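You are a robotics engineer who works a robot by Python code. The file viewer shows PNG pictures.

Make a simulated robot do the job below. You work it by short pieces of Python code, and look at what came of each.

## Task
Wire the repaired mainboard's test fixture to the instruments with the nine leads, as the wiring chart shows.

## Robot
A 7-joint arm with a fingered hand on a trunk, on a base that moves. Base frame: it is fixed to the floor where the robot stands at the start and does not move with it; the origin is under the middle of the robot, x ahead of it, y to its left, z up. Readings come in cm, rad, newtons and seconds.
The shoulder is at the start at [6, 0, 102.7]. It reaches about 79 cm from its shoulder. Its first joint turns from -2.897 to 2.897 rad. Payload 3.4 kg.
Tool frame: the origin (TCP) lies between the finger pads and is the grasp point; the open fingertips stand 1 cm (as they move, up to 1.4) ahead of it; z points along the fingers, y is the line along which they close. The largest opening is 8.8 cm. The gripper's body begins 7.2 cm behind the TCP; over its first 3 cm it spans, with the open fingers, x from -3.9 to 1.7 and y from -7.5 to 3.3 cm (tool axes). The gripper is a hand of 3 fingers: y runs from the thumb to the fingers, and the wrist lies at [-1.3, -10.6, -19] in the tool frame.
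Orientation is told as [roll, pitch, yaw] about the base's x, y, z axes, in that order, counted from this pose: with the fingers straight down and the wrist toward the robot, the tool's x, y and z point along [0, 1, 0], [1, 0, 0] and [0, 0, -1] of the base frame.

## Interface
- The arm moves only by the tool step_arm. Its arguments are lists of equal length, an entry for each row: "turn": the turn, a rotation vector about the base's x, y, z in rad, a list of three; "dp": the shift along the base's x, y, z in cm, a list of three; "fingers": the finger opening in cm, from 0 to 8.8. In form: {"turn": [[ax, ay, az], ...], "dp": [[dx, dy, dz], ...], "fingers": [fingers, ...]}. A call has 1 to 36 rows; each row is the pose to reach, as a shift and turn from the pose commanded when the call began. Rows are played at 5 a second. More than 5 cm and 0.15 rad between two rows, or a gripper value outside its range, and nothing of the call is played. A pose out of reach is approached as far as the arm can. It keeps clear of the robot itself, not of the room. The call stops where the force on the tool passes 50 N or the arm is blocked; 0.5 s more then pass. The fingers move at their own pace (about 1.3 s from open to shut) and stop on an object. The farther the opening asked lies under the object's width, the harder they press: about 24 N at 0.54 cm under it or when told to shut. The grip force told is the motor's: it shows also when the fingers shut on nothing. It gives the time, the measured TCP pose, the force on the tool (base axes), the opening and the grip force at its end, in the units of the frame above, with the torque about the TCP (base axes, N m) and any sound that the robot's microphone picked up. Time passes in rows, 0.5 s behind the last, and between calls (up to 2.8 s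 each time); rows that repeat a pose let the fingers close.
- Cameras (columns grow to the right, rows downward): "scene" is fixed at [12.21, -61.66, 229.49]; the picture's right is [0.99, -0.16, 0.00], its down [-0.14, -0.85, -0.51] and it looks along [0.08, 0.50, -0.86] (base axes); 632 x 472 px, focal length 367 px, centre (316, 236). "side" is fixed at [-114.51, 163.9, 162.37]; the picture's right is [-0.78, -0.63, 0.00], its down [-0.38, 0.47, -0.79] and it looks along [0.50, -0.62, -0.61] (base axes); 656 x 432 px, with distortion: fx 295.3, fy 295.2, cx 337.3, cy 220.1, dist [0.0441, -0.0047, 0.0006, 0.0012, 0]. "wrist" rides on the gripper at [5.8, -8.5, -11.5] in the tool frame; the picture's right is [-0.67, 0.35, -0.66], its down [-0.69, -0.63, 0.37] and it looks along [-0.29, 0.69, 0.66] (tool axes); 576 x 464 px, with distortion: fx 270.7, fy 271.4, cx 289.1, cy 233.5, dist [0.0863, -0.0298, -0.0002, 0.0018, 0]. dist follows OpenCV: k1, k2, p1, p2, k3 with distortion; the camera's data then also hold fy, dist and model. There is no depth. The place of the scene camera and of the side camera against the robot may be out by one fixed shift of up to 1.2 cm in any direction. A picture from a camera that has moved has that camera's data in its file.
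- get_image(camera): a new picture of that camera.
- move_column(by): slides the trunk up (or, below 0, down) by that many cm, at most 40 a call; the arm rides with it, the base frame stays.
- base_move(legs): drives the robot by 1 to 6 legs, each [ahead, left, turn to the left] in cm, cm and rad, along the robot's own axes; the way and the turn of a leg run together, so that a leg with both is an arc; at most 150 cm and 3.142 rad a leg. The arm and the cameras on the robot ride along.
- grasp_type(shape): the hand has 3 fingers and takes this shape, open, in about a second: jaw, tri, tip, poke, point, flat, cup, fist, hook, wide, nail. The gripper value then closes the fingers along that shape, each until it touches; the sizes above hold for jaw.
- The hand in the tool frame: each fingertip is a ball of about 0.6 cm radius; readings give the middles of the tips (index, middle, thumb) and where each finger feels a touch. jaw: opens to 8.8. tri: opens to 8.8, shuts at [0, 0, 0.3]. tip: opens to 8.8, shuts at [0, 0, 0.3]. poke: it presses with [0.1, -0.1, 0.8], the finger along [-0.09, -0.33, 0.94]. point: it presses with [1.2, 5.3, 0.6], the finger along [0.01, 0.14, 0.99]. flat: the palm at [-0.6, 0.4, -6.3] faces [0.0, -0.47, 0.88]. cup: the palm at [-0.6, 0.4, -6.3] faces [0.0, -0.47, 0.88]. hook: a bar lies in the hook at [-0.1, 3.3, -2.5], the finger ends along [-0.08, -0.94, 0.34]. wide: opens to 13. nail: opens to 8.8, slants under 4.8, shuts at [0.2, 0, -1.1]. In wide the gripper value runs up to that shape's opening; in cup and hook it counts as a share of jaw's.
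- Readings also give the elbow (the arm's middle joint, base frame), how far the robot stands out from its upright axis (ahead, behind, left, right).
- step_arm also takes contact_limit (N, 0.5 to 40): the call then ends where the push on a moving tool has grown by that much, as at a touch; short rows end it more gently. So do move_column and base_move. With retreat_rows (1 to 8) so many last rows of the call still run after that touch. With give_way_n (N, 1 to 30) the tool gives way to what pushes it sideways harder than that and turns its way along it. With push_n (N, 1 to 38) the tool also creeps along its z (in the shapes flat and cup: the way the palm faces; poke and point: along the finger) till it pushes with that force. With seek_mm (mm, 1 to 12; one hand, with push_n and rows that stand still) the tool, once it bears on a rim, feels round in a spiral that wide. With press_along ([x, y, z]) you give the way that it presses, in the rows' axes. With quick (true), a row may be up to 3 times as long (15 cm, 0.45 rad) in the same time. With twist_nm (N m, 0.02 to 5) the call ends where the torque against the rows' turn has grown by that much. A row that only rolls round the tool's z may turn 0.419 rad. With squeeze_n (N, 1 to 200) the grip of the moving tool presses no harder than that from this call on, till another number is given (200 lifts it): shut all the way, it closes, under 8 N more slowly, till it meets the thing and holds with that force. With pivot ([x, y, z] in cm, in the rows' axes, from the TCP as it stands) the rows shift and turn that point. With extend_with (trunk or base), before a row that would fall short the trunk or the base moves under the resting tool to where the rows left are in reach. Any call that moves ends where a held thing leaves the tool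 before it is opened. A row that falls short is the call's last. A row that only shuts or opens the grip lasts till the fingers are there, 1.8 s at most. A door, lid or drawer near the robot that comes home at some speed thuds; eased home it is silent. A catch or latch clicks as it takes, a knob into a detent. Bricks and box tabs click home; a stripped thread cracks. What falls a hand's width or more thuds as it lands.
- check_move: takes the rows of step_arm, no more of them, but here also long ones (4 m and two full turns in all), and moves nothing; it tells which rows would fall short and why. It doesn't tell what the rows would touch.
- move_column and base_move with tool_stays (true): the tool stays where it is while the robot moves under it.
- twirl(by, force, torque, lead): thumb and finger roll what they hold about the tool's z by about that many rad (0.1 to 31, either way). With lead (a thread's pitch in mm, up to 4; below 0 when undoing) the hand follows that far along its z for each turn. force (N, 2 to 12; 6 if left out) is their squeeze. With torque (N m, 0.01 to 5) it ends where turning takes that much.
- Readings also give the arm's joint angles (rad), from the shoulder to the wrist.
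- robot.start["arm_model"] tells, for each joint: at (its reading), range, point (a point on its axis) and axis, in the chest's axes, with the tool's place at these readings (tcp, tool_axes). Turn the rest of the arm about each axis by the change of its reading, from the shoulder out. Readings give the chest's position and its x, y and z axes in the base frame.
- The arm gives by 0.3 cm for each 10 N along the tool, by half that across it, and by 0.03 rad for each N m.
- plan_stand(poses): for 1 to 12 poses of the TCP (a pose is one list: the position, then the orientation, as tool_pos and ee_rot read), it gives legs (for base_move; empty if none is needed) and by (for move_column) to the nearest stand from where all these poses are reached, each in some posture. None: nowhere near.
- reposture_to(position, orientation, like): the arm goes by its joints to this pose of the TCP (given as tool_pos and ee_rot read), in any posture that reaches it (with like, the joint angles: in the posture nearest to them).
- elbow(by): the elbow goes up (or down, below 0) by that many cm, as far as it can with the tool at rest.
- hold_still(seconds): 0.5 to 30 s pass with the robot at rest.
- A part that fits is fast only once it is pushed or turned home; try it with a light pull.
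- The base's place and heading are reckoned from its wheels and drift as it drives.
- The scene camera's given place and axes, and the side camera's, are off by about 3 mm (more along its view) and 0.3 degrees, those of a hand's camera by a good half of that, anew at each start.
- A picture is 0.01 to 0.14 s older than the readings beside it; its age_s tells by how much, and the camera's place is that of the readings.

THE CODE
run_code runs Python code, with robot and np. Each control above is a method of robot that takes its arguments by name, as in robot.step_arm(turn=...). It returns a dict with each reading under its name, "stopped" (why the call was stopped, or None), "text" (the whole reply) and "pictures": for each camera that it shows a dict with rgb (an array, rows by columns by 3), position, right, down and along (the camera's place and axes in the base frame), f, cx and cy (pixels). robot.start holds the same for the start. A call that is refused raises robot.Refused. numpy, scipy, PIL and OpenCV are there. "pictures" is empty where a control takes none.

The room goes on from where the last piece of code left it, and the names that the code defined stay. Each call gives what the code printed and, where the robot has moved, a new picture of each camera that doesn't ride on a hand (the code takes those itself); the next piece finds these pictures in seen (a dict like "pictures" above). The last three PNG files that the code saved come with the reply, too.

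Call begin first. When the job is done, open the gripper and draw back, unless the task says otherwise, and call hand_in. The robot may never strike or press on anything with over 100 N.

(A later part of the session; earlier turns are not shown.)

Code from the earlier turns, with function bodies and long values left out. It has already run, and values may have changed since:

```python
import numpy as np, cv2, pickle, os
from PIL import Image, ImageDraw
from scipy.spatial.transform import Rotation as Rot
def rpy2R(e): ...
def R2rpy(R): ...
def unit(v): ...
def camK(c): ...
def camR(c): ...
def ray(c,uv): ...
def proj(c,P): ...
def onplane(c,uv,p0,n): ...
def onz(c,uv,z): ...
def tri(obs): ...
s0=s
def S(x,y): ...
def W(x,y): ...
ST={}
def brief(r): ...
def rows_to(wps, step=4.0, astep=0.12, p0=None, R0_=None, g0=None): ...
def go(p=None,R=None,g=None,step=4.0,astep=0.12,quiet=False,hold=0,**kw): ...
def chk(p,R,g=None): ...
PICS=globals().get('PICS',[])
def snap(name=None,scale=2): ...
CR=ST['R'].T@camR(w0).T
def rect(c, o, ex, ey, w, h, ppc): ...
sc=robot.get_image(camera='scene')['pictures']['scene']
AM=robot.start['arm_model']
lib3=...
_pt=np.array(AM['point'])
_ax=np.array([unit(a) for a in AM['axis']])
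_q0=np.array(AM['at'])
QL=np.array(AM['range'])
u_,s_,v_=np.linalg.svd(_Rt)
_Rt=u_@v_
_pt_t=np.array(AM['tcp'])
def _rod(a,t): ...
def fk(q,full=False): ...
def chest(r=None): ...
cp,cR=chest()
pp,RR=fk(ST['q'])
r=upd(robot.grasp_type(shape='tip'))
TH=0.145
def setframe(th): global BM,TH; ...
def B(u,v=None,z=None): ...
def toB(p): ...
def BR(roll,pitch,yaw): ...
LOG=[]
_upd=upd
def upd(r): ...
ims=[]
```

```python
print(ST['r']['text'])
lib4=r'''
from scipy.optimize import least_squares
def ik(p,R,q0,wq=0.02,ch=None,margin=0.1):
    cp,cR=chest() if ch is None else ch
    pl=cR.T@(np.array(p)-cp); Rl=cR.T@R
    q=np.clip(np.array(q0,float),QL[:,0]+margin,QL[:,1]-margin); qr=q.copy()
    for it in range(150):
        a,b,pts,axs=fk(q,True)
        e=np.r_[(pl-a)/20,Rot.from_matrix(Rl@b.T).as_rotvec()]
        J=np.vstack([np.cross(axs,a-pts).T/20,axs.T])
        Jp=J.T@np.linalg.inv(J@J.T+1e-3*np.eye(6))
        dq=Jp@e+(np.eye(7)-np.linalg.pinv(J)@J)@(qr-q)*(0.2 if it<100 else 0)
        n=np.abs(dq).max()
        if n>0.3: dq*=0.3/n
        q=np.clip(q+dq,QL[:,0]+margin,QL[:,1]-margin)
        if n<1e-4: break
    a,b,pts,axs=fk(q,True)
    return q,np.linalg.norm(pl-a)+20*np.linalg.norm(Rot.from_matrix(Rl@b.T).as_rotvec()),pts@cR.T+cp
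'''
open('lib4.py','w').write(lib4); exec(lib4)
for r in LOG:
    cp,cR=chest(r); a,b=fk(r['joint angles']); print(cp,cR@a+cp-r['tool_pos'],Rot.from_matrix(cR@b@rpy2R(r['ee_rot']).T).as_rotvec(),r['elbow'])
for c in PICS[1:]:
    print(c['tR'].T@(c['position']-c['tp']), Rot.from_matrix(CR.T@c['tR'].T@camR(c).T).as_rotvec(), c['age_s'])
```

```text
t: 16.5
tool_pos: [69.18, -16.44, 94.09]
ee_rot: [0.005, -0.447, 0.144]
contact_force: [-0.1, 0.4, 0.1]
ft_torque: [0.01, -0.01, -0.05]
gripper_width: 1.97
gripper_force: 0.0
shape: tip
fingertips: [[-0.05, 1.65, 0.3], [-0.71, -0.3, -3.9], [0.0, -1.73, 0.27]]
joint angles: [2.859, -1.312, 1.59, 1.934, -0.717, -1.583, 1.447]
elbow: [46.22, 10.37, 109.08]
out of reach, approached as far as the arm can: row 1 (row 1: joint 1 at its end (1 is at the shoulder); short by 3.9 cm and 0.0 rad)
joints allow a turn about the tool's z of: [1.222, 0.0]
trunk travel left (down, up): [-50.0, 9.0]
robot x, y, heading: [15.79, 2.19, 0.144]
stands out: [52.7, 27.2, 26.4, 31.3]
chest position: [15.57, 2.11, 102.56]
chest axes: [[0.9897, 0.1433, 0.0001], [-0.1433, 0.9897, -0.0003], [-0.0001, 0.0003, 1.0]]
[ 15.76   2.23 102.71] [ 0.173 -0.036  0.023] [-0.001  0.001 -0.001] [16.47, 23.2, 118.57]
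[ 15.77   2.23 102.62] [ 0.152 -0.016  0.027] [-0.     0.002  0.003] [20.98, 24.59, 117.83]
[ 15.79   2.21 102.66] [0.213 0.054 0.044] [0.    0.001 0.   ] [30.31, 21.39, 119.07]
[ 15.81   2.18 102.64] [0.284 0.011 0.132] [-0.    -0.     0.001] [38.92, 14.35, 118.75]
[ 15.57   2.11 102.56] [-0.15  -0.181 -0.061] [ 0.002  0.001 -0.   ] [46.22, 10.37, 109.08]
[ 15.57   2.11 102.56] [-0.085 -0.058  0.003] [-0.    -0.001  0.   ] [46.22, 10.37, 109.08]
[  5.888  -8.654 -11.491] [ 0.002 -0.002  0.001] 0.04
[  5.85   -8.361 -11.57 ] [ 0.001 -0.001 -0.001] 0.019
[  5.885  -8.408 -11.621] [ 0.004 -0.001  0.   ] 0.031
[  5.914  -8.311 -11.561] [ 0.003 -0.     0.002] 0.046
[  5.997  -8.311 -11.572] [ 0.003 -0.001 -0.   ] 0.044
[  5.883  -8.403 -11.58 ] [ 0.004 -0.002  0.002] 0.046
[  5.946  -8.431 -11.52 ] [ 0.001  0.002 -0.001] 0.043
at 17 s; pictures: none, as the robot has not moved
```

```python
go(B(62,-18,106),BR(0,-0.3,0)); print(ST['q'],ST['r']['elbow'])
r=upd(robot.move_column(by=8)); brief(r)
q,e,pts=ik(B(58,-15,112),BR(0,0,0),[0.3,-0.2,0,1.8,0,0.9,0]); print(q,e,toB(pts))
r=upd(robot.reposture_to(position=B(58,-15,112).tolist(),orientation=R2rpy(BR(0,0,0)).tolist(),like=q.tolist())); print(r['text'])
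```

```text
t 17.9 p [ 63.81  -8.86 106.  ] rpy [-0.005 -0.297  0.141] F [-0.3, -0.6, 0.1] T [-0.02, -0.01, 0.0] w 1.97 gf 0.1  
[ 2.482 -1.11   1.159  2.044 -1.227 -1.595  1.695] [39.56, 16.94, 115.6]
t 19.4 p [ 63.75  -8.86 113.89] rpy [-0.003 -0.299  0.144] F [-0.1, 0.4, 0.0] T [0.02, -0.02, -0.02] w 1.97 gf 0.1  
[ 0.283 -0.161 -0.257  2.026  0.417  0.748 -0.782] 3.9614342034158175e-08 [[ 22.013  -0.179  95.291]
 [ 22.019  -0.181 110.641]
 [ 20.822   0.176 118.353]
 [ 20.924  -0.763 136.873]
 [ 29.948  -6.152 137.211]
 [ 47.409 -16.275 130.978]
 [ 51.618 -16.264 125.385]]
t: 23.4
tool_pos: [59.58, -6.53, 112.05]
ee_rot: [-0.004, 0.001, 0.144]
contact_force: [-0.1, 0.0, -0.5]
ft_torque: [-0.01, -0.03, 0.0]
gripper_width: 1.93
gripper_force: 0.1
shape: tip
fingertips: [[-0.05, 1.65, 0.3], [-0.71, -0.3, -3.9], [0.0, -1.73, 0.27]]
joint angles: [0.368, -0.152, -0.175, 2.021, 0.431, 0.747, -0.789]
elbow: [20.95, 2.64, 137.1]
trunk travel left (down, up): [-58.0, 1.0]
robot x, y, heading: [15.8, 2.19, 0.144]
stands out: [45.9, 27.2, 26.4, 26.1]
chest position: [15.76, 2.16, 110.64]
chest axes: [[0.9897, 0.1433, 0.0006], [-0.1433, 0.9897, -0.0004], [-0.0006, 0.0003, 1.0]]
at 23 s; pictures: scene, side
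```

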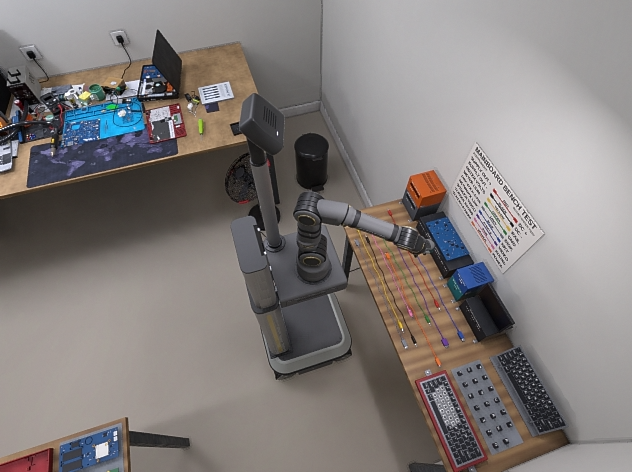

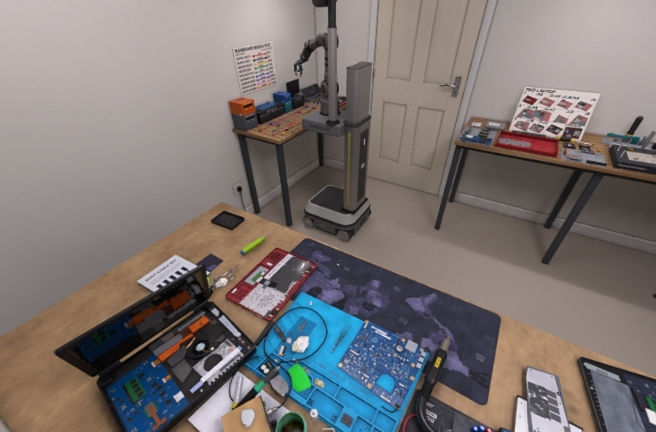

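```python
def Rgrip(head,side,tilt):
    # plug axis horizontal with heading 'head' (bench frame); side=+1: plug along +x tool, -1: along -x ; tilt: fingers lean toward the plug tip
    a=np.array([np.cos(head),np.sin(head),0]); dn=np.array([0,0,-1.])
    z=np.cos(tilt)*dn+np.sin(tilt)*a; x=side*(np.cos(tilt)*a-np.sin(tilt)*dn)
    return BM@np.array([x,np.cross(z,x),z]).T
qn=np.array([0,0.2,0,1.8,0,0.6,0])
for hz in (110.6,102.7):
  ch=(np.array([15.76,2.17,hz]),chest()[1])
  print('chest',hz)
  for tilt in (0,0.4):
    for side in (1,-1):
        for (v,z) in ((25,83.5),(25,91.5),(9,84),(-13,84),(-22,89),(-38,84)):
            q,e,pts=ik(B(74,v,z),Rgrip(0,side,tilt),qn+np.array([0,0,0,0,side*0.8,0.3,-side*1.5]),ch=ch)
            print(tilt,side,v,z,q.round(2),round(e,2),toB(pts[3]).round(0))
ims=[rect(c,B(77.2,32,100),B(0,-1,0),[0,0,-1],80,22,20) for c in (PICS[1],PICS[2],PICS[3],PICS[5])]
Image.fromarray(np.vstack(ims)).save('c.png')
```

```text
chest 110.6
0 1 25 83.5 [-0.79  1.53 -0.78  0.44  0.28  1.59  2.1 ] 5.63 [ 42.  17. 109.]
0 1 25 91.5 [-0.78  1.41 -0.79  0.43  0.24  1.7   2.03] 5.12 [ 42.  16. 113.]
0 1 9 84 [-0.75  1.45 -0.97  0.84  0.38  1.32  1.81] 0.0 [ 43.  15. 112.]
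0 1 -13 84 [-0.53  1.43 -1.11  1.18  0.57  0.96  1.34] 0.0 [ 46.  10. 113.]
0 1 -22 89 [-0.33  1.34 -1.13  1.12  0.54  0.95  1.17] 0.0 [ 47.   5. 115.]
0 1 -38 84 [ 0.3   1.55 -0.87  0.45  0.31  0.97  1.18] 0.93 [ 46. -10. 109.]
0 -1 25 83.5 [ 0.07  1.51  1.01  0.73 -0.44  0.99 -1.3 ] 0.0 [ 48.   1. 110.]
0 -1 25 91.5 [ 0.11  1.34  1.04  0.81 -0.41  1.07 -1.21] 0.0 [ 48.  -0. 115.]
0 -1 9 84 [ 0.48  1.45  1.06  0.96 -0.47  1.08 -1.48] 0.0 [ 46. -10. 112.]
0 -1 -13 84 [ 0.58  1.54  0.8   0.43 -0.22  1.5  -1.94] 1.53 [ 45. -13. 109.]
0 -1 -22 89 [ 0.6   1.56  0.8   0.15 -0.26  1.76 -2.03] 5.25 [ 45. -13. 109.]
0 -1 -38 84 [ 0.8   1.63  0.88  0.13 -0.44  1.76 -2.22] 15.31 [ 42. -17. 107.]
0.4 1 25 83.5 [-0.57  1.53  0.51  0.46  1.89 -1.51 -0.49] 0.0 [ 43.  15. 109.]
0.4 1 25 91.5 [-0.55  1.28  0.42  0.65  2.03 -1.56 -0.51] 0.0 [ 43.  14. 115.]
0.4 1 9 84 [-0.35  1.02  0.11  1.37  2.09 -1.02 -0.32] 0.0 [ 44.   8. 121.]
0.4 1 -13 84 [-0.02  0.9  -0.09  1.62  1.9  -0.6  -0.4 ] 0.0 [ 45.   0. 124.]
0.4 1 -22 89 [ 0.2   0.8  -0.07  1.58  1.96 -0.53 -0.68] 0.0 [ 43.  -5. 126.]
0.4 1 -38 84 [ 0.63  1.15  0.12  1.11  1.93 -0.46 -1.04] 0.0 [ 43. -15. 118.]
0.4 -1 25 83.5 [-0.3   1.02  0.01  1.35 -1.92 -0.53  0.72] 0.0 [ 45.   7. 121.]
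0.4 -1 25 91.5 [-0.35  0.82 -0.06  1.41 -2.06 -0.61  0.93] 0.0 [ 42.   7. 126.]
0.4 -1 9 84 [ 0.04  0.94  0.01  1.5  -1.98 -0.72  0.48] 0.0 [ 45.  -1. 123.]
0.4 -1 -13 84 [ 0.36  1.14 -0.2   1.12 -2.09 -1.16  0.41] 0.0 [ 45. -10. 118.]
0.4 -1 -22 89 [ 0.48  1.3  -0.4   0.67 -2.01 -1.48  0.54] 0.0 [ 44. -13. 115.]
0.4 -1 -38 84 [ 0.77  1.64 -0.5   0.13 -1.91 -1.63  0.55] 9.85 [ 39. -19. 106.]
chest 102.7
0 1 25 83.5 [-0.78  1.41 -0.79  0.43  0.24  1.7   2.03] 5.12 [ 42.  16. 105.]
0 1 25 91.5 [-0.78  1.28 -0.82  0.44  0.22  1.78  1.95] 5.55 [ 42.  16. 108.]
0 1 9 84 [-0.78  1.29 -1.02  0.9   0.34  1.41  1.73] 0.0 [ 42.  16. 108.]
0 1 -13 84 [-0.56  1.27 -1.18  1.22  0.5   1.05  1.28] 0.0 [ 45.  11. 109.]
0 1 -22 89 [-0.33  1.18 -1.16  1.11  0.45  1.06  1.12] 0.0 [ 46.   5. 111.]
0 1 -38 84 [ 0.4   1.47 -0.77  0.24  0.19  1.18  1.14] 0.08 [ 45. -13. 103.]
0 -1 25 83.5 [ 0.11  1.34  1.04  0.81 -0.41  1.07 -1.21] 0.0 [ 48.  -0. 107.]
0 -1 25 91.5 [ 0.07  1.2   1.01  0.73 -0.33  1.21 -1.17] 0.0 [ 47.   1. 110.]
0 -1 9 84 [ 0.51  1.29  1.1   1.01 -0.42  1.16 -1.41] 0.0 [ 46. -10. 108.]
0 -1 -13 84 [ 0.49  1.5   0.82  0.19 -0.22  1.73 -1.89] 0.79 [ 46. -10. 102.]
0 -1 -22 89 [ 0.62  1.42  0.83  0.19 -0.25  1.84 -1.94] 5.35 [ 45. -13. 104.]
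0 -1 -38 84 [ 0.94  1.37  0.82  0.5  -0.33  1.65 -2.12] 15.19 [ 39. -20. 106.]
0.4 1 25 83.5 [-0.55  1.29  0.42  0.65  2.02 -1.56 -0.51] 0.0 [ 43.  14. 107.]
0.4 1 25 91.5 [-0.55  1.17  0.44  0.6   2.03 -1.67 -0.62] 0.0 [ 43.  14. 110.]
0.4 1 9 84 [-0.34  0.83  0.13  1.43  2.16 -1.11 -0.45] 0.0 [ 42.   7. 118.]
0.4 1 -13 84 [ 0.02  0.69 -0.03  1.67  2.03 -0.69 -0.62] 0.0 [ 41.  -1. 121.]
0.4 1 -22 89 [ 0.27  0.62  0.02  1.59  2.12 -0.65 -0.93] 0.0 [ 39.  -5. 122.]
0.4 1 -38 84 [ 0.68  0.97  0.2   1.18  2.07 -0.55 -1.23] 0.0 [ 41. -14. 115.]
0.4 -1 25 83.5 [-0.35  0.83 -0.06  1.41 -2.06 -0.61  0.92] 0.0 [ 42.   7. 118.]
0.4 -1 25 91.5 [-0.4   0.68 -0.14  1.38 -2.19 -0.74  1.14] 0.0 [ 40.   7. 121.]
0.4 -1 9 84 [ 0.    0.74 -0.03  1.55 -2.09 -0.81  0.66] 0.0 [ 42.  -0. 120.]
0.4 -1 -13 84 [ 0.35  0.95 -0.21  1.17 -2.15 -1.24  0.51] 0.0 [ 44.  -9. 115.]
0.4 -1 -22 89 [ 0.93  1.31  1.06  0.66 -0.26  1.43 -2.16] 0.0 [ 40. -19. 108.]
0.4 -1 -38 84 [ 0.88  1.55  1.01  0.13 -0.33  1.68 -2.42] 9.5 [ 41. -18. 101.]
at 23 s; pictures: c.png
```

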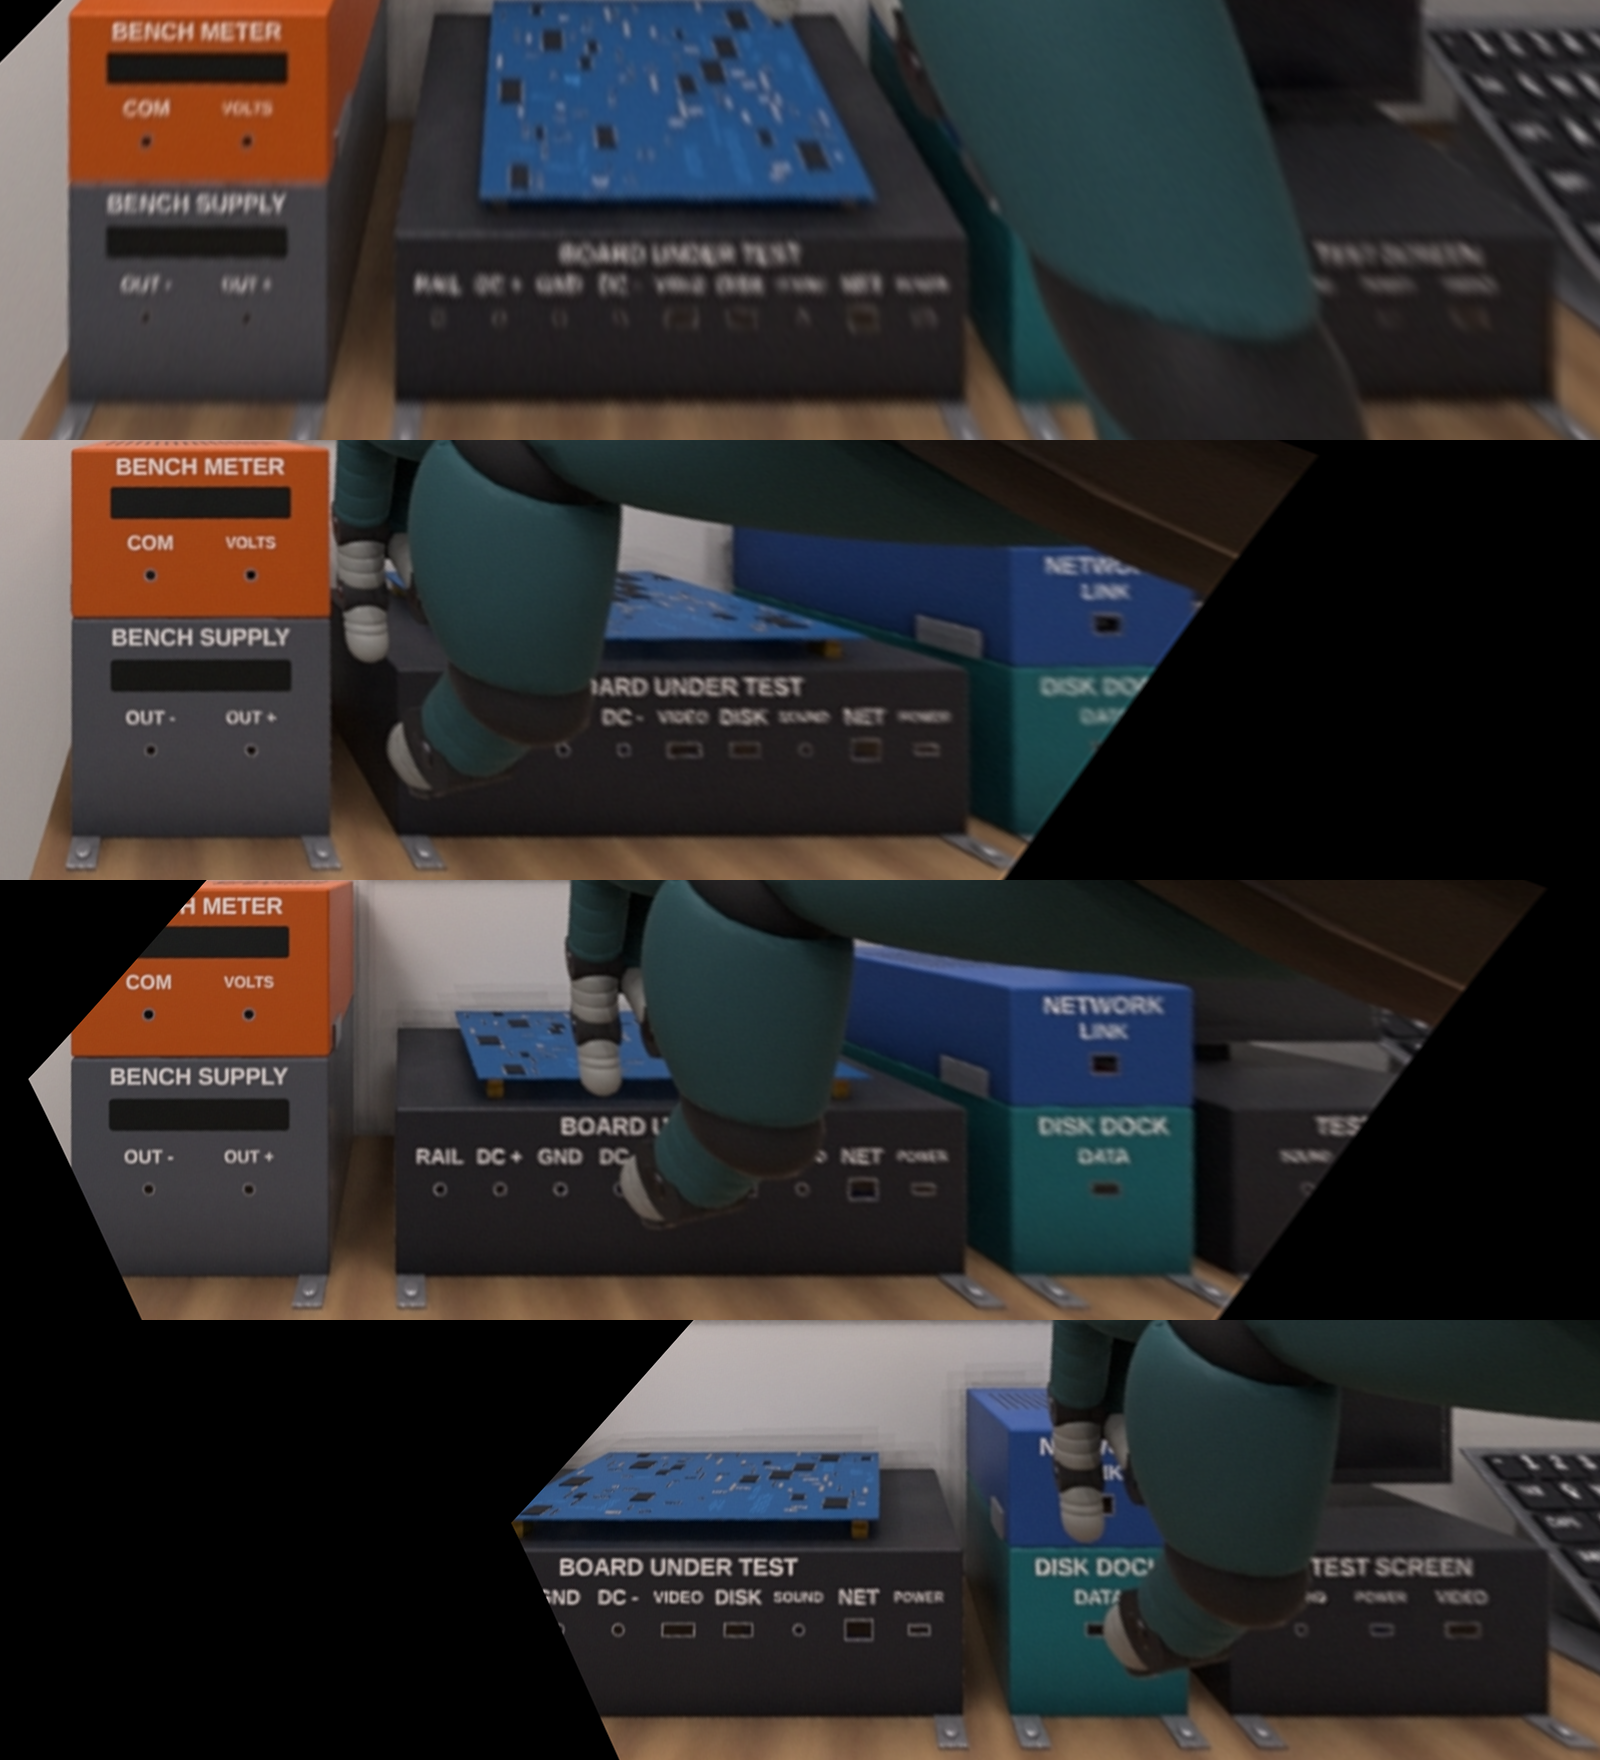

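```python
ims=[]
for sh in ['jaw','tri','tip','nail']:
    r=upd(robot.grasp_type(shape=sh))
    for g in (3.0,1.2):
        r=go(g=g,hold=1,quiet=True); print(sh,g,r['gripper_width'],r['fingertips'])
        c=snap(); ims.append(cv2.resize(c['rgb'][190:390,190:390],None,fx=2.2,fy=2.2,interpolation=cv2.INTER_CUBIC))
Image.fromarray(np.vstack([np.hstack(ims[0::2]),np.hstack(ims[1::2])])).save('w.png')
```

```text
jaw 3.0 2.97 [[0.55, 2.14, 0.41], [-0.98, 2.03, 0.3], [0.07, -2.16, 0.17]]
jaw 1.2 1.36 [[0.57, 1.21, 0.31], [-0.88, 1.11, 0.32], [-0.01, -1.3, 0.24]]
tri 3.0 2.57 [[0.8, 1.9, 0.27], [-0.65, 1.94, 0.32], [-0.03, -1.6, 0.21]]
tri 1.2 1.21 [[0.69, 0.78, 0.3], [-0.82, 0.92, 0.22], [0.11, -0.56, -0.05]]
tip 3.0 2.94 [[0.04, 2.17, 0.28], [-0.65, -0.29, -4.04], [0.07, -2.05, 0.34]]
tip 1.2 1.21 [[0.11, 0.83, 0.2], [-0.8, -0.33, -4.01], [-0.04, -0.89, 0.21]]
nail 3.0 2.99 [[0.11, 2.08, -1.12], [-0.8, -0.33, -4.01], [0.07, -2.11, -1.12]]
nail 1.2 0.98 [[0.26, 1.08, -1.12], [-0.8, -0.33, -4.01], [0.18, -1.13, -1.21]]
at 40 s; pictures: scene, side, w.png
```

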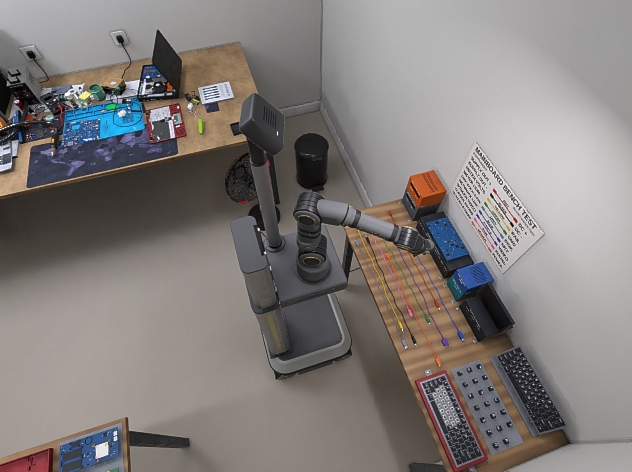

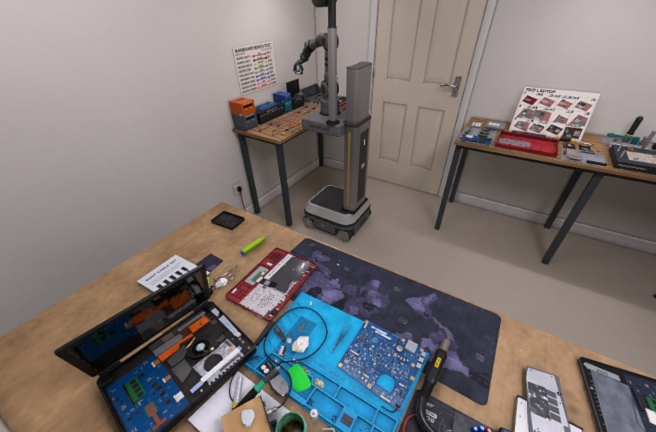

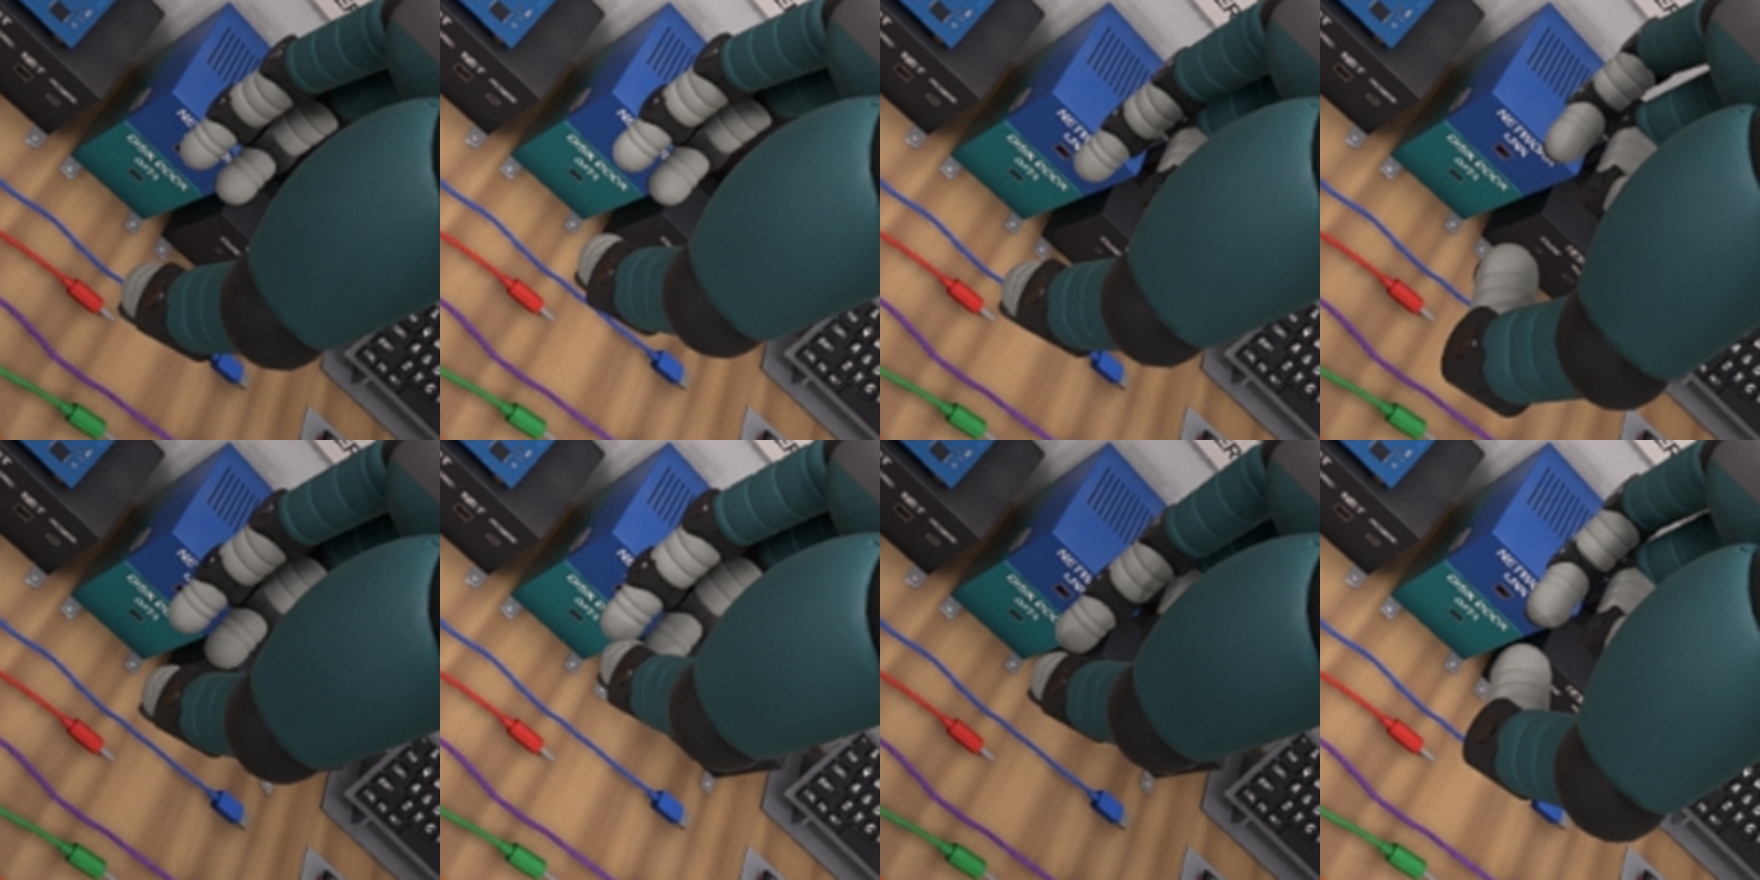

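```python
r=upd(robot.grasp_type(shape='jaw'))
ST['g']=3.0
def st():
    print('B',toB(ST['p']).round(2),'q',ST['q'].round(2),'elbow',toB(ST['r']['elbow']).round(0))
L=[]
for (u,v,z,pit) in [(62,-5,100,0.2),(62,2,90,0.3),(62,14,90,0.3),(52,12,90,0.3),(52,0,90,0.3)]:
    go(B(u,v,z),BR(0,pit,0),hold=2,quiet=True); st()
    L.append(snap())
Image.fromarray(np.vstack([np.hstack([c['rgb'] for c in L[1:3]]),np.hstack([c['rgb'] for c in L[3:5]])])).resize((1728,1392),Image.LANCZOS).save('w.png')
print([c['id'] for c in L])
```

```text
B [ 62.03  -4.9  100.1 ] q [ 0.2   0.14  0.02  2.06  0.17  0.52 -0.31] elbow [ 29.  -2. 136.]
B [61.86  2.02 89.88] q [-0.1   0.41 -0.08  2.06  0.05  0.33 -0.01] elbow [ 35.   1. 133.]
B [62.07 13.96 89.97] q [-0.53  0.48 -0.21  1.95 -0.06  0.39  0.41] elbow [ 35.   7. 132.]
B [51.92 12.03 90.09] q [-0.77  0.2  -0.38  2.39 -0.25  0.26  0.64] elbow [ 28.   5. 136.]
B [52.12 -0.13 90.11] q [-0.12  0.13 -0.17  2.47  0.19  0.2  -0.22] elbow [ 29.   0. 136.]
[16, 17, 18, 19, 20]
at 49 s; pictures: scene, side, w.png
```

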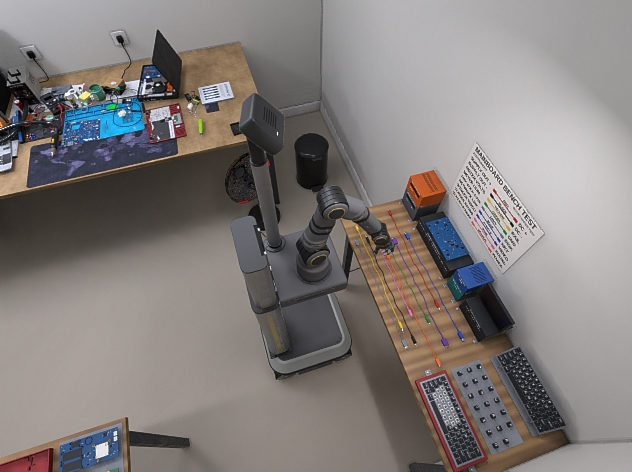

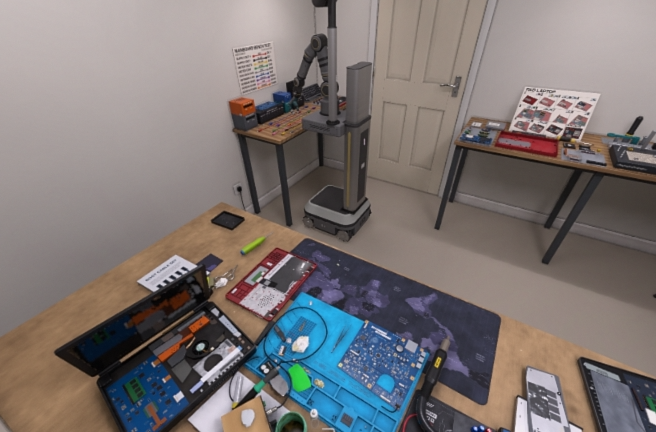

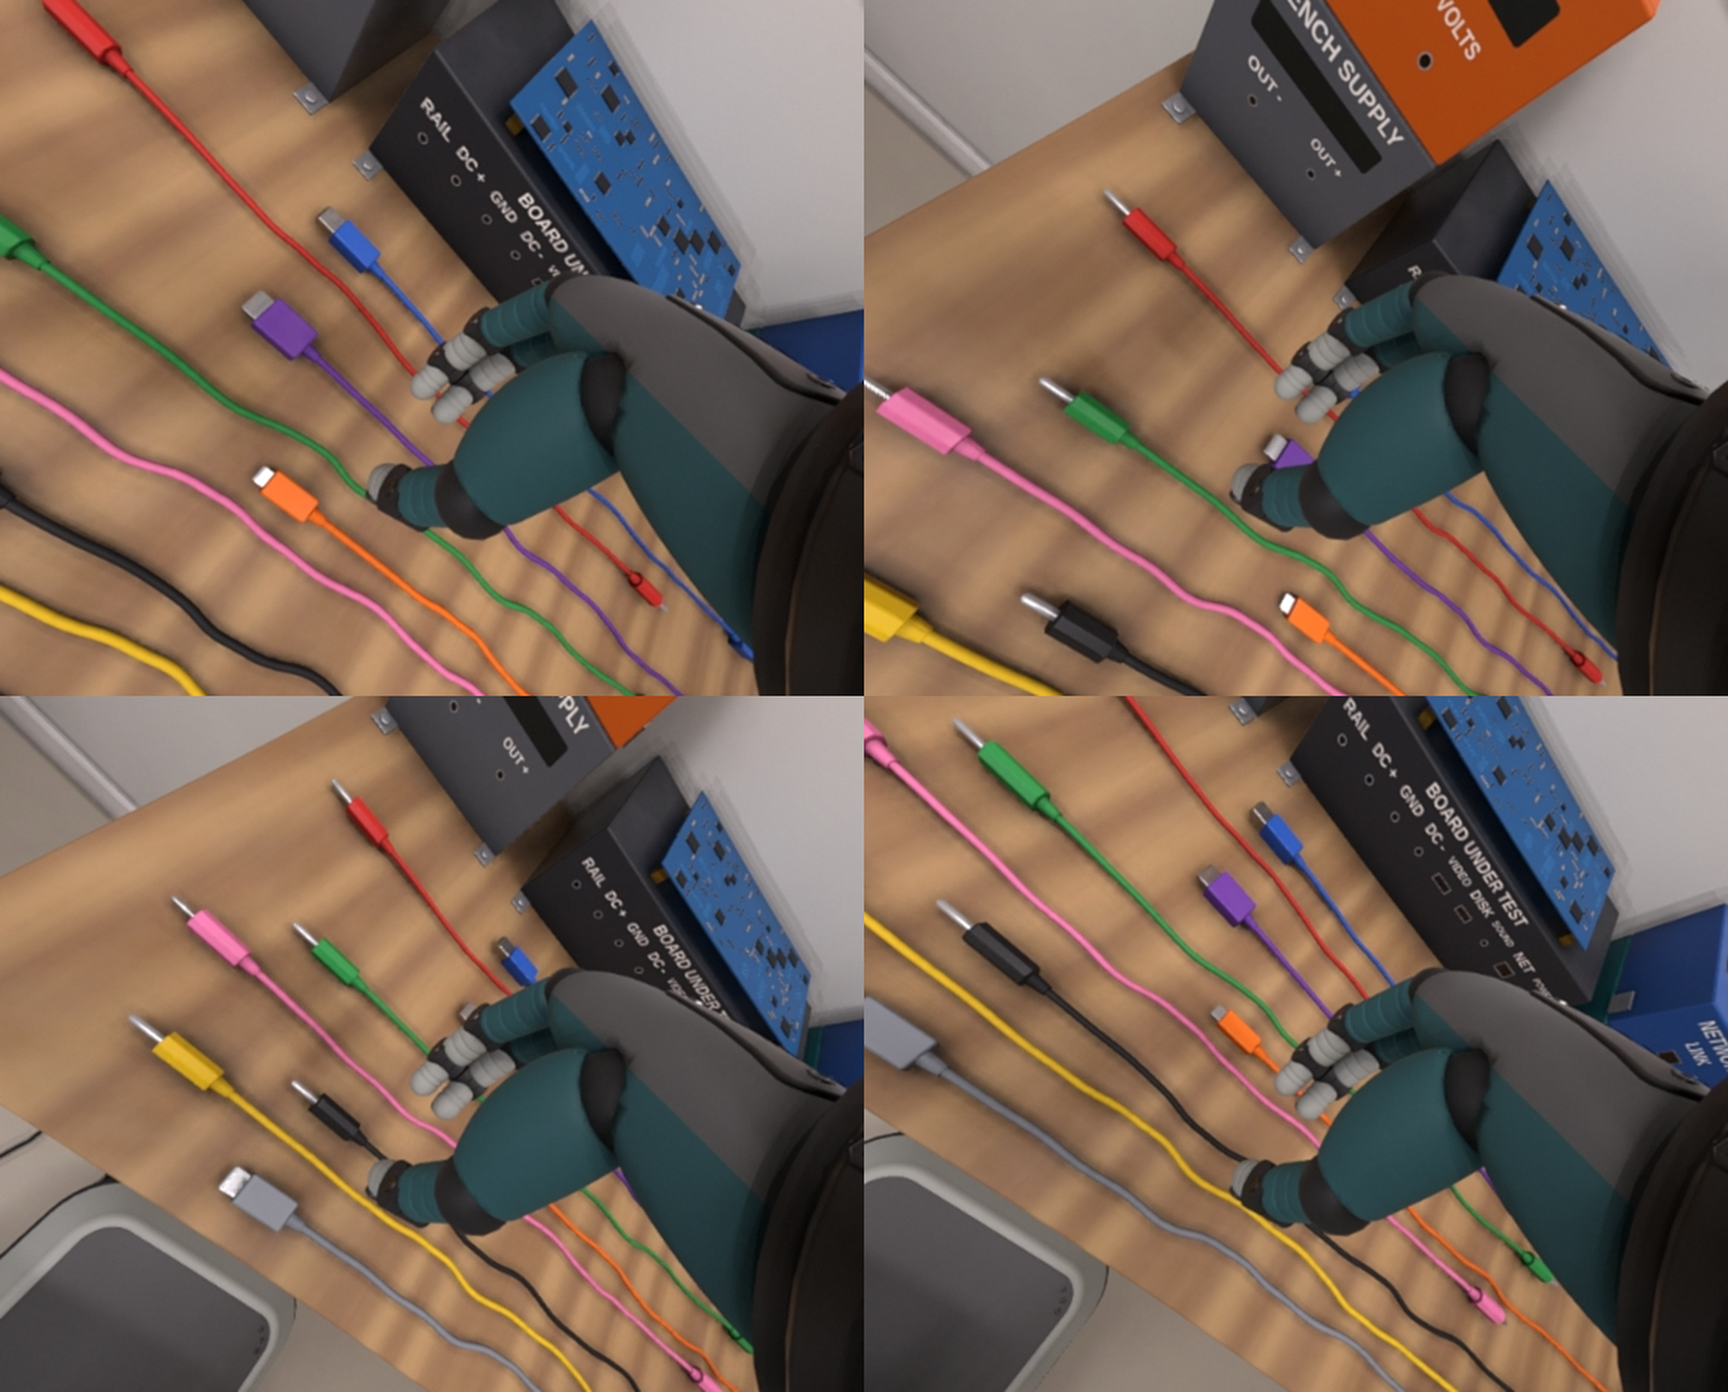

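```python
def grid(img,x0,y0,sx,sy,ppc,stepc=1,col=(255,255,0)):
    # label axes: value at left edge x0, changes by sx per cm ; top edge y0, sy per cm
    im=Image.fromarray(img.copy()); d=ImageDraw.Draw(im,'RGBA'); h,w=img.shape[:2]
    lo,hi=sorted([x0,x0+sx*w/ppc])
    for a in np.arange(np.ceil(lo/stepc)*stepc,hi,stepc):
        X=(a-x0)/sx*ppc; d.line([(X,0),(X,h)],fill=col+(50,)); d.text((X+2,0),'%g'%round(a,2),fill=col+(255,))
    lo,hi=sorted([y0,y0+sy*h/ppc])
    for a in np.arange(np.ceil(lo/stepc)*stepc,hi,stepc):
        Y=(a-y0)/sy*ppc; d.line([(0,Y),(w,Y)],fill=col+(50,)); d.text((0,Y+1),'%g'%round(a,2),fill=col+(255,))
    return np.array(im)
def top(c,u,v,z,w=8,h=5,ppc=50,stepc=1):
    # centre (u,v); picture right = -v, up = +u
    img=rect(c,B(u+h/2,v+w/2,z),B(0,-1,0),B(-1,0,0),w,h,ppc)
    return grid(img,v+w/2,u+h/2,-1,-1,ppc,stepc)
def front(c,v,z,u,w=8,h=5,ppc=50,stepc=1):
    img=rect(c,B(u,v+w/2,z+h/2),B(0,-1,0),[0,0,-1],w,h,ppc)
    return grid(img,v+w/2,z+h/2,-1,-1,ppc,stepc)
def tile(ims,n):
    h=max(i.shape[0] for i in ims); w=max(i.shape[1] for i in ims)
    out=np.zeros((int(np.ceil(len(ims)/n))*(h+3),n*(w+3),3),np.uint8)
    for k,i in enumerate(ims): out[(k//n)*(h+3):(k//n)*(h+3)+i.shape[0],(k%n)*(w+3):(k%n)*(w+3)+i.shape[1]]=i
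    return out
def save(a,n='c.png'): Image.fromarray(a).save(n)
pl={'red':(68.1,23),'green':(59.2,18.2),'blue':(70.7,8.4),'purple':(64,7.6),'orange':(58,2),'pink':(55,21),'black':(52,12.5),'yellow':(50,18),'grey':(47.5,12)}
ims=[]
for k,(u,v) in pl.items():
    for i in (17,18,19,20):
        ims.append(top(PICS[i],u,v,80.7,8,4,50))
save(tile(ims,4))
```

```text
at 49 s; pictures: c.png
```

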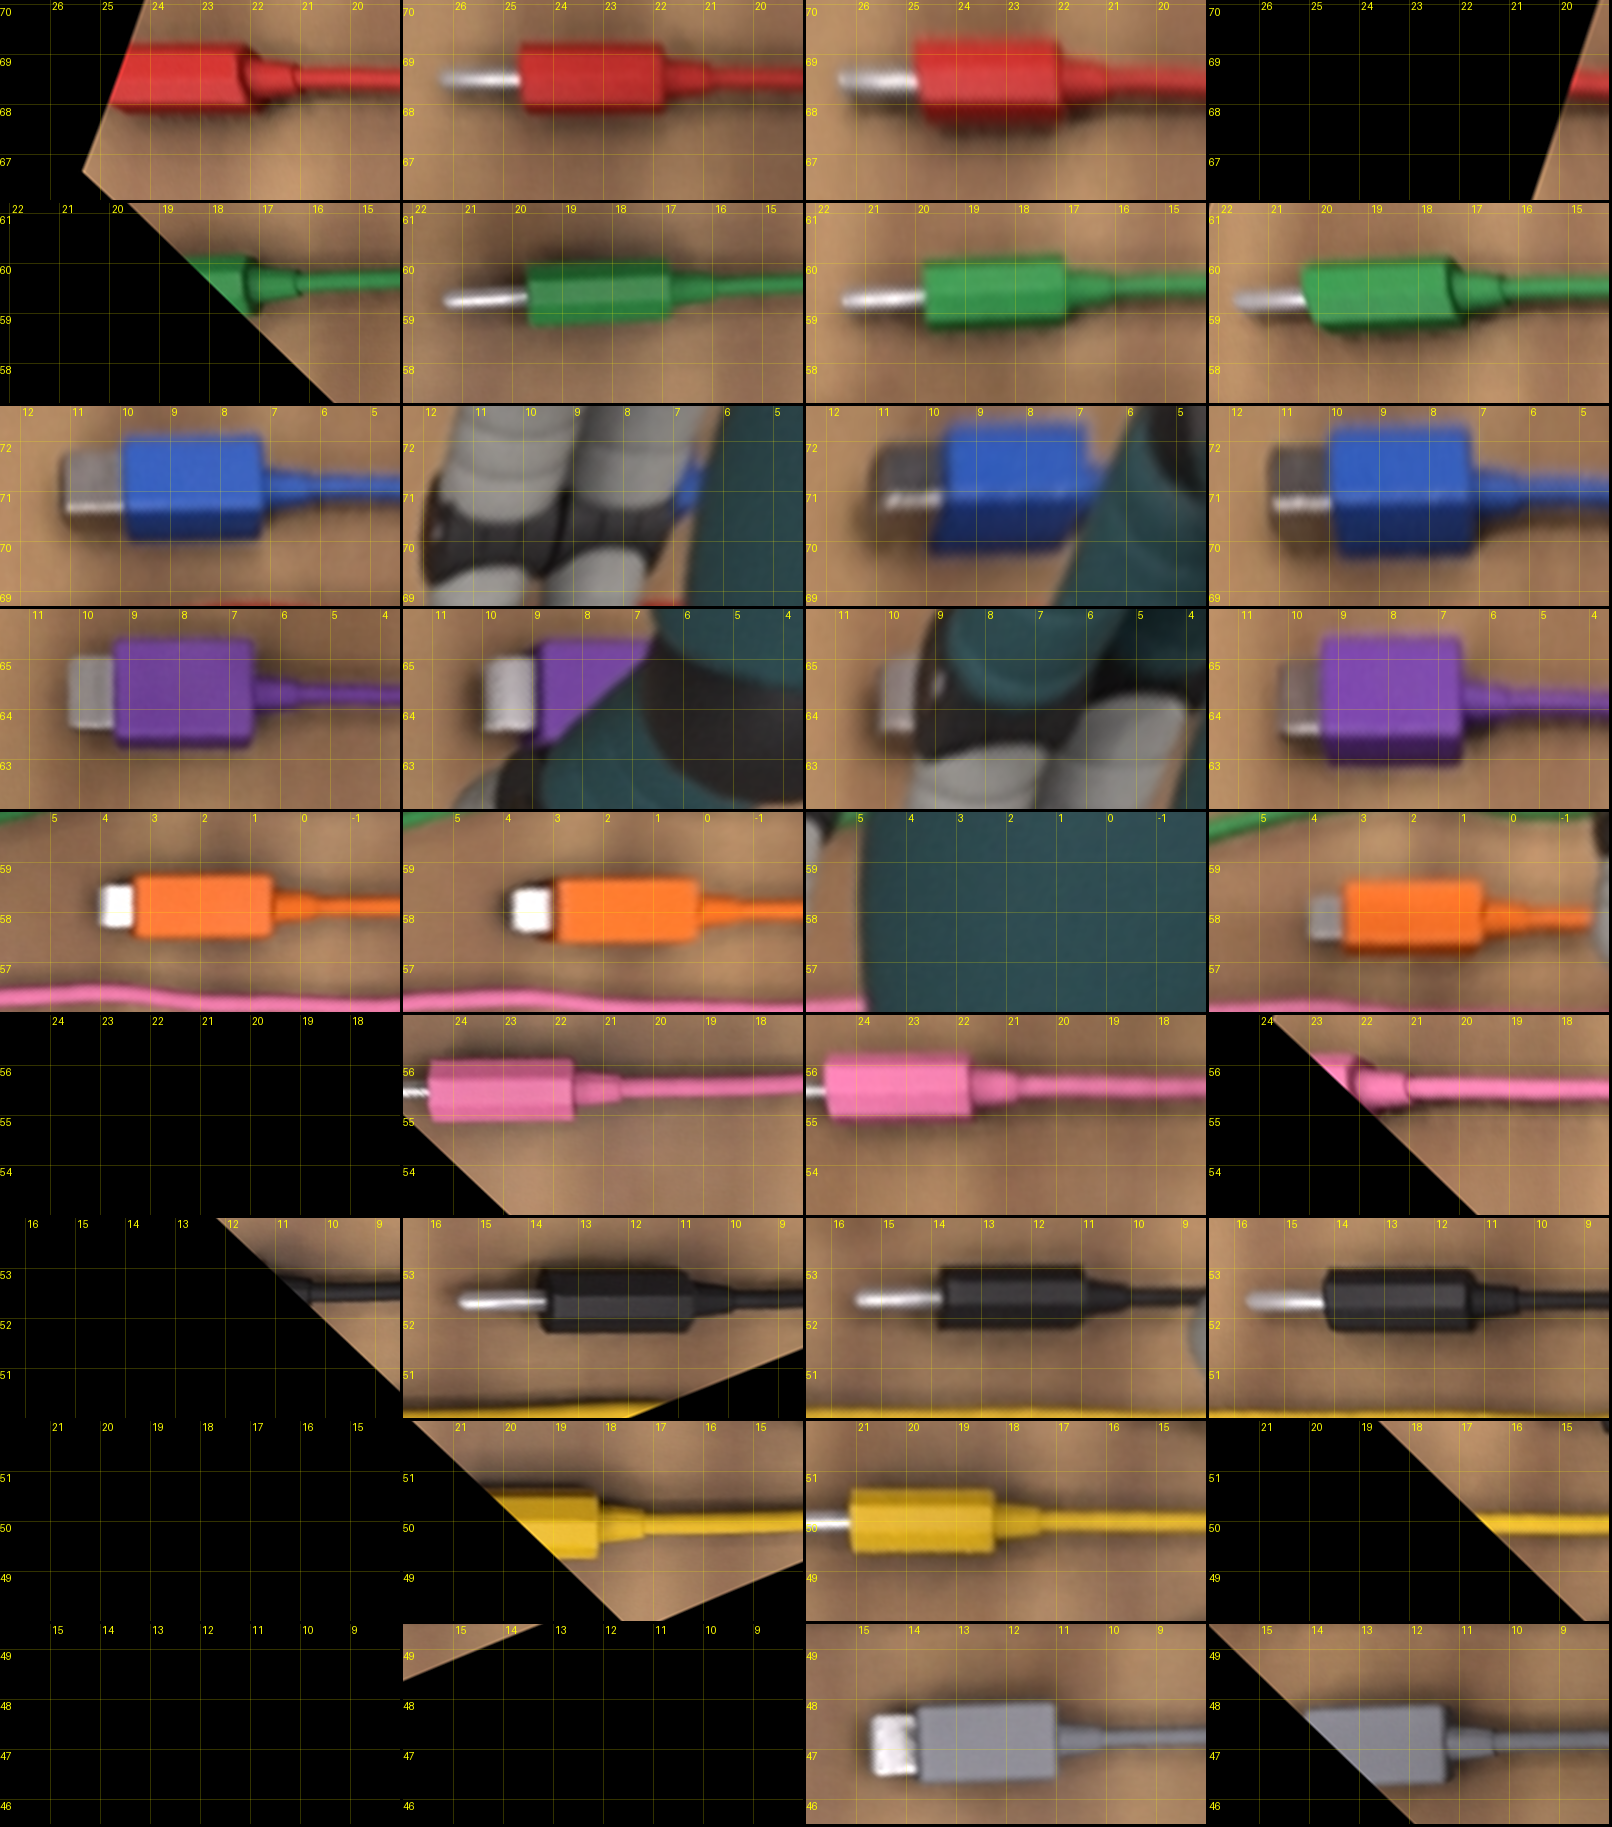

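```python
go(B(58,-5,96),BR(0,0.2,0),quiet=True); st()
print(chk(B(64,-12,92),Rgrip(0,1,0.15)))
for h in (1.1,0.6,0.0):
    go(B(62,-10,94),Rgrip(h,1,0.15),quiet=True); st()
c=snap('w.png'); print(ST['r']['text'])
```

```text
B [58.02 -4.96 95.95] q [ 0.02  0.1  -0.18  2.26  0.29  0.36 -0.45] elbow [ 28.  -1. 136.]
every row is in reach
fingertips at the last pose, as now bent (base frame): [[65.9, -4.6, 91.6], [64.5, -4.8, 91.3], [64.7, -0.4, 91.7]]
B [ 61.88 -10.04  93.71] q [ 0.45  0.22  0.16  2.29  0.75 -0.02 -0.54] elbow [ 30.  -4. 136.]
B [62.01 -9.91 94.01] q [-0.25  0.25 -0.37  2.25  1.93 -0.34 -1.11] elbow [ 31.   1. 135.]
B [62.   -9.96 94.17] q [-0.28  0.39 -0.29  2.04  2.32 -0.78 -0.88] elbow [ 35.   3. 134.]
t: 54.6
tool_pos: [62.79, -0.9, 94.17]
ee_rot: [0.154, -0.007, -1.422]
contact_force: [-0.7, 1.2, -0.8]
ft_torque: [0.01, -0.04, 0.0]
gripper_width: 3.13
gripper_force: 0.2
shape: jaw
fingertips: [[0.46, 2.11, 0.29], [-0.95, 2.15, 0.43], [0.01, -2.15, 0.2]]
joint angles: [-0.284, 0.393, -0.288, 2.035, 2.318, -0.782, -0.885]
elbow: [34.03, 7.61, 133.6]
joints allow a turn about the tool's z of: [4.712, -0.698]
trunk travel left (down, up): [-58.0, 1.0]
robot x, y, heading: [15.8, 2.19, 0.144]
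stands out: [51.8, 27.2, 26.4, 26.1]
chest position: [15.79, 2.19, 110.61]
chest axes: [[0.9897, 0.1433, 0.0002], [-0.1433, 0.9897, -0.0006], [-0.0003, 0.0005, 1.0]]
at 55 s; pictures: scene, side, w.png
```

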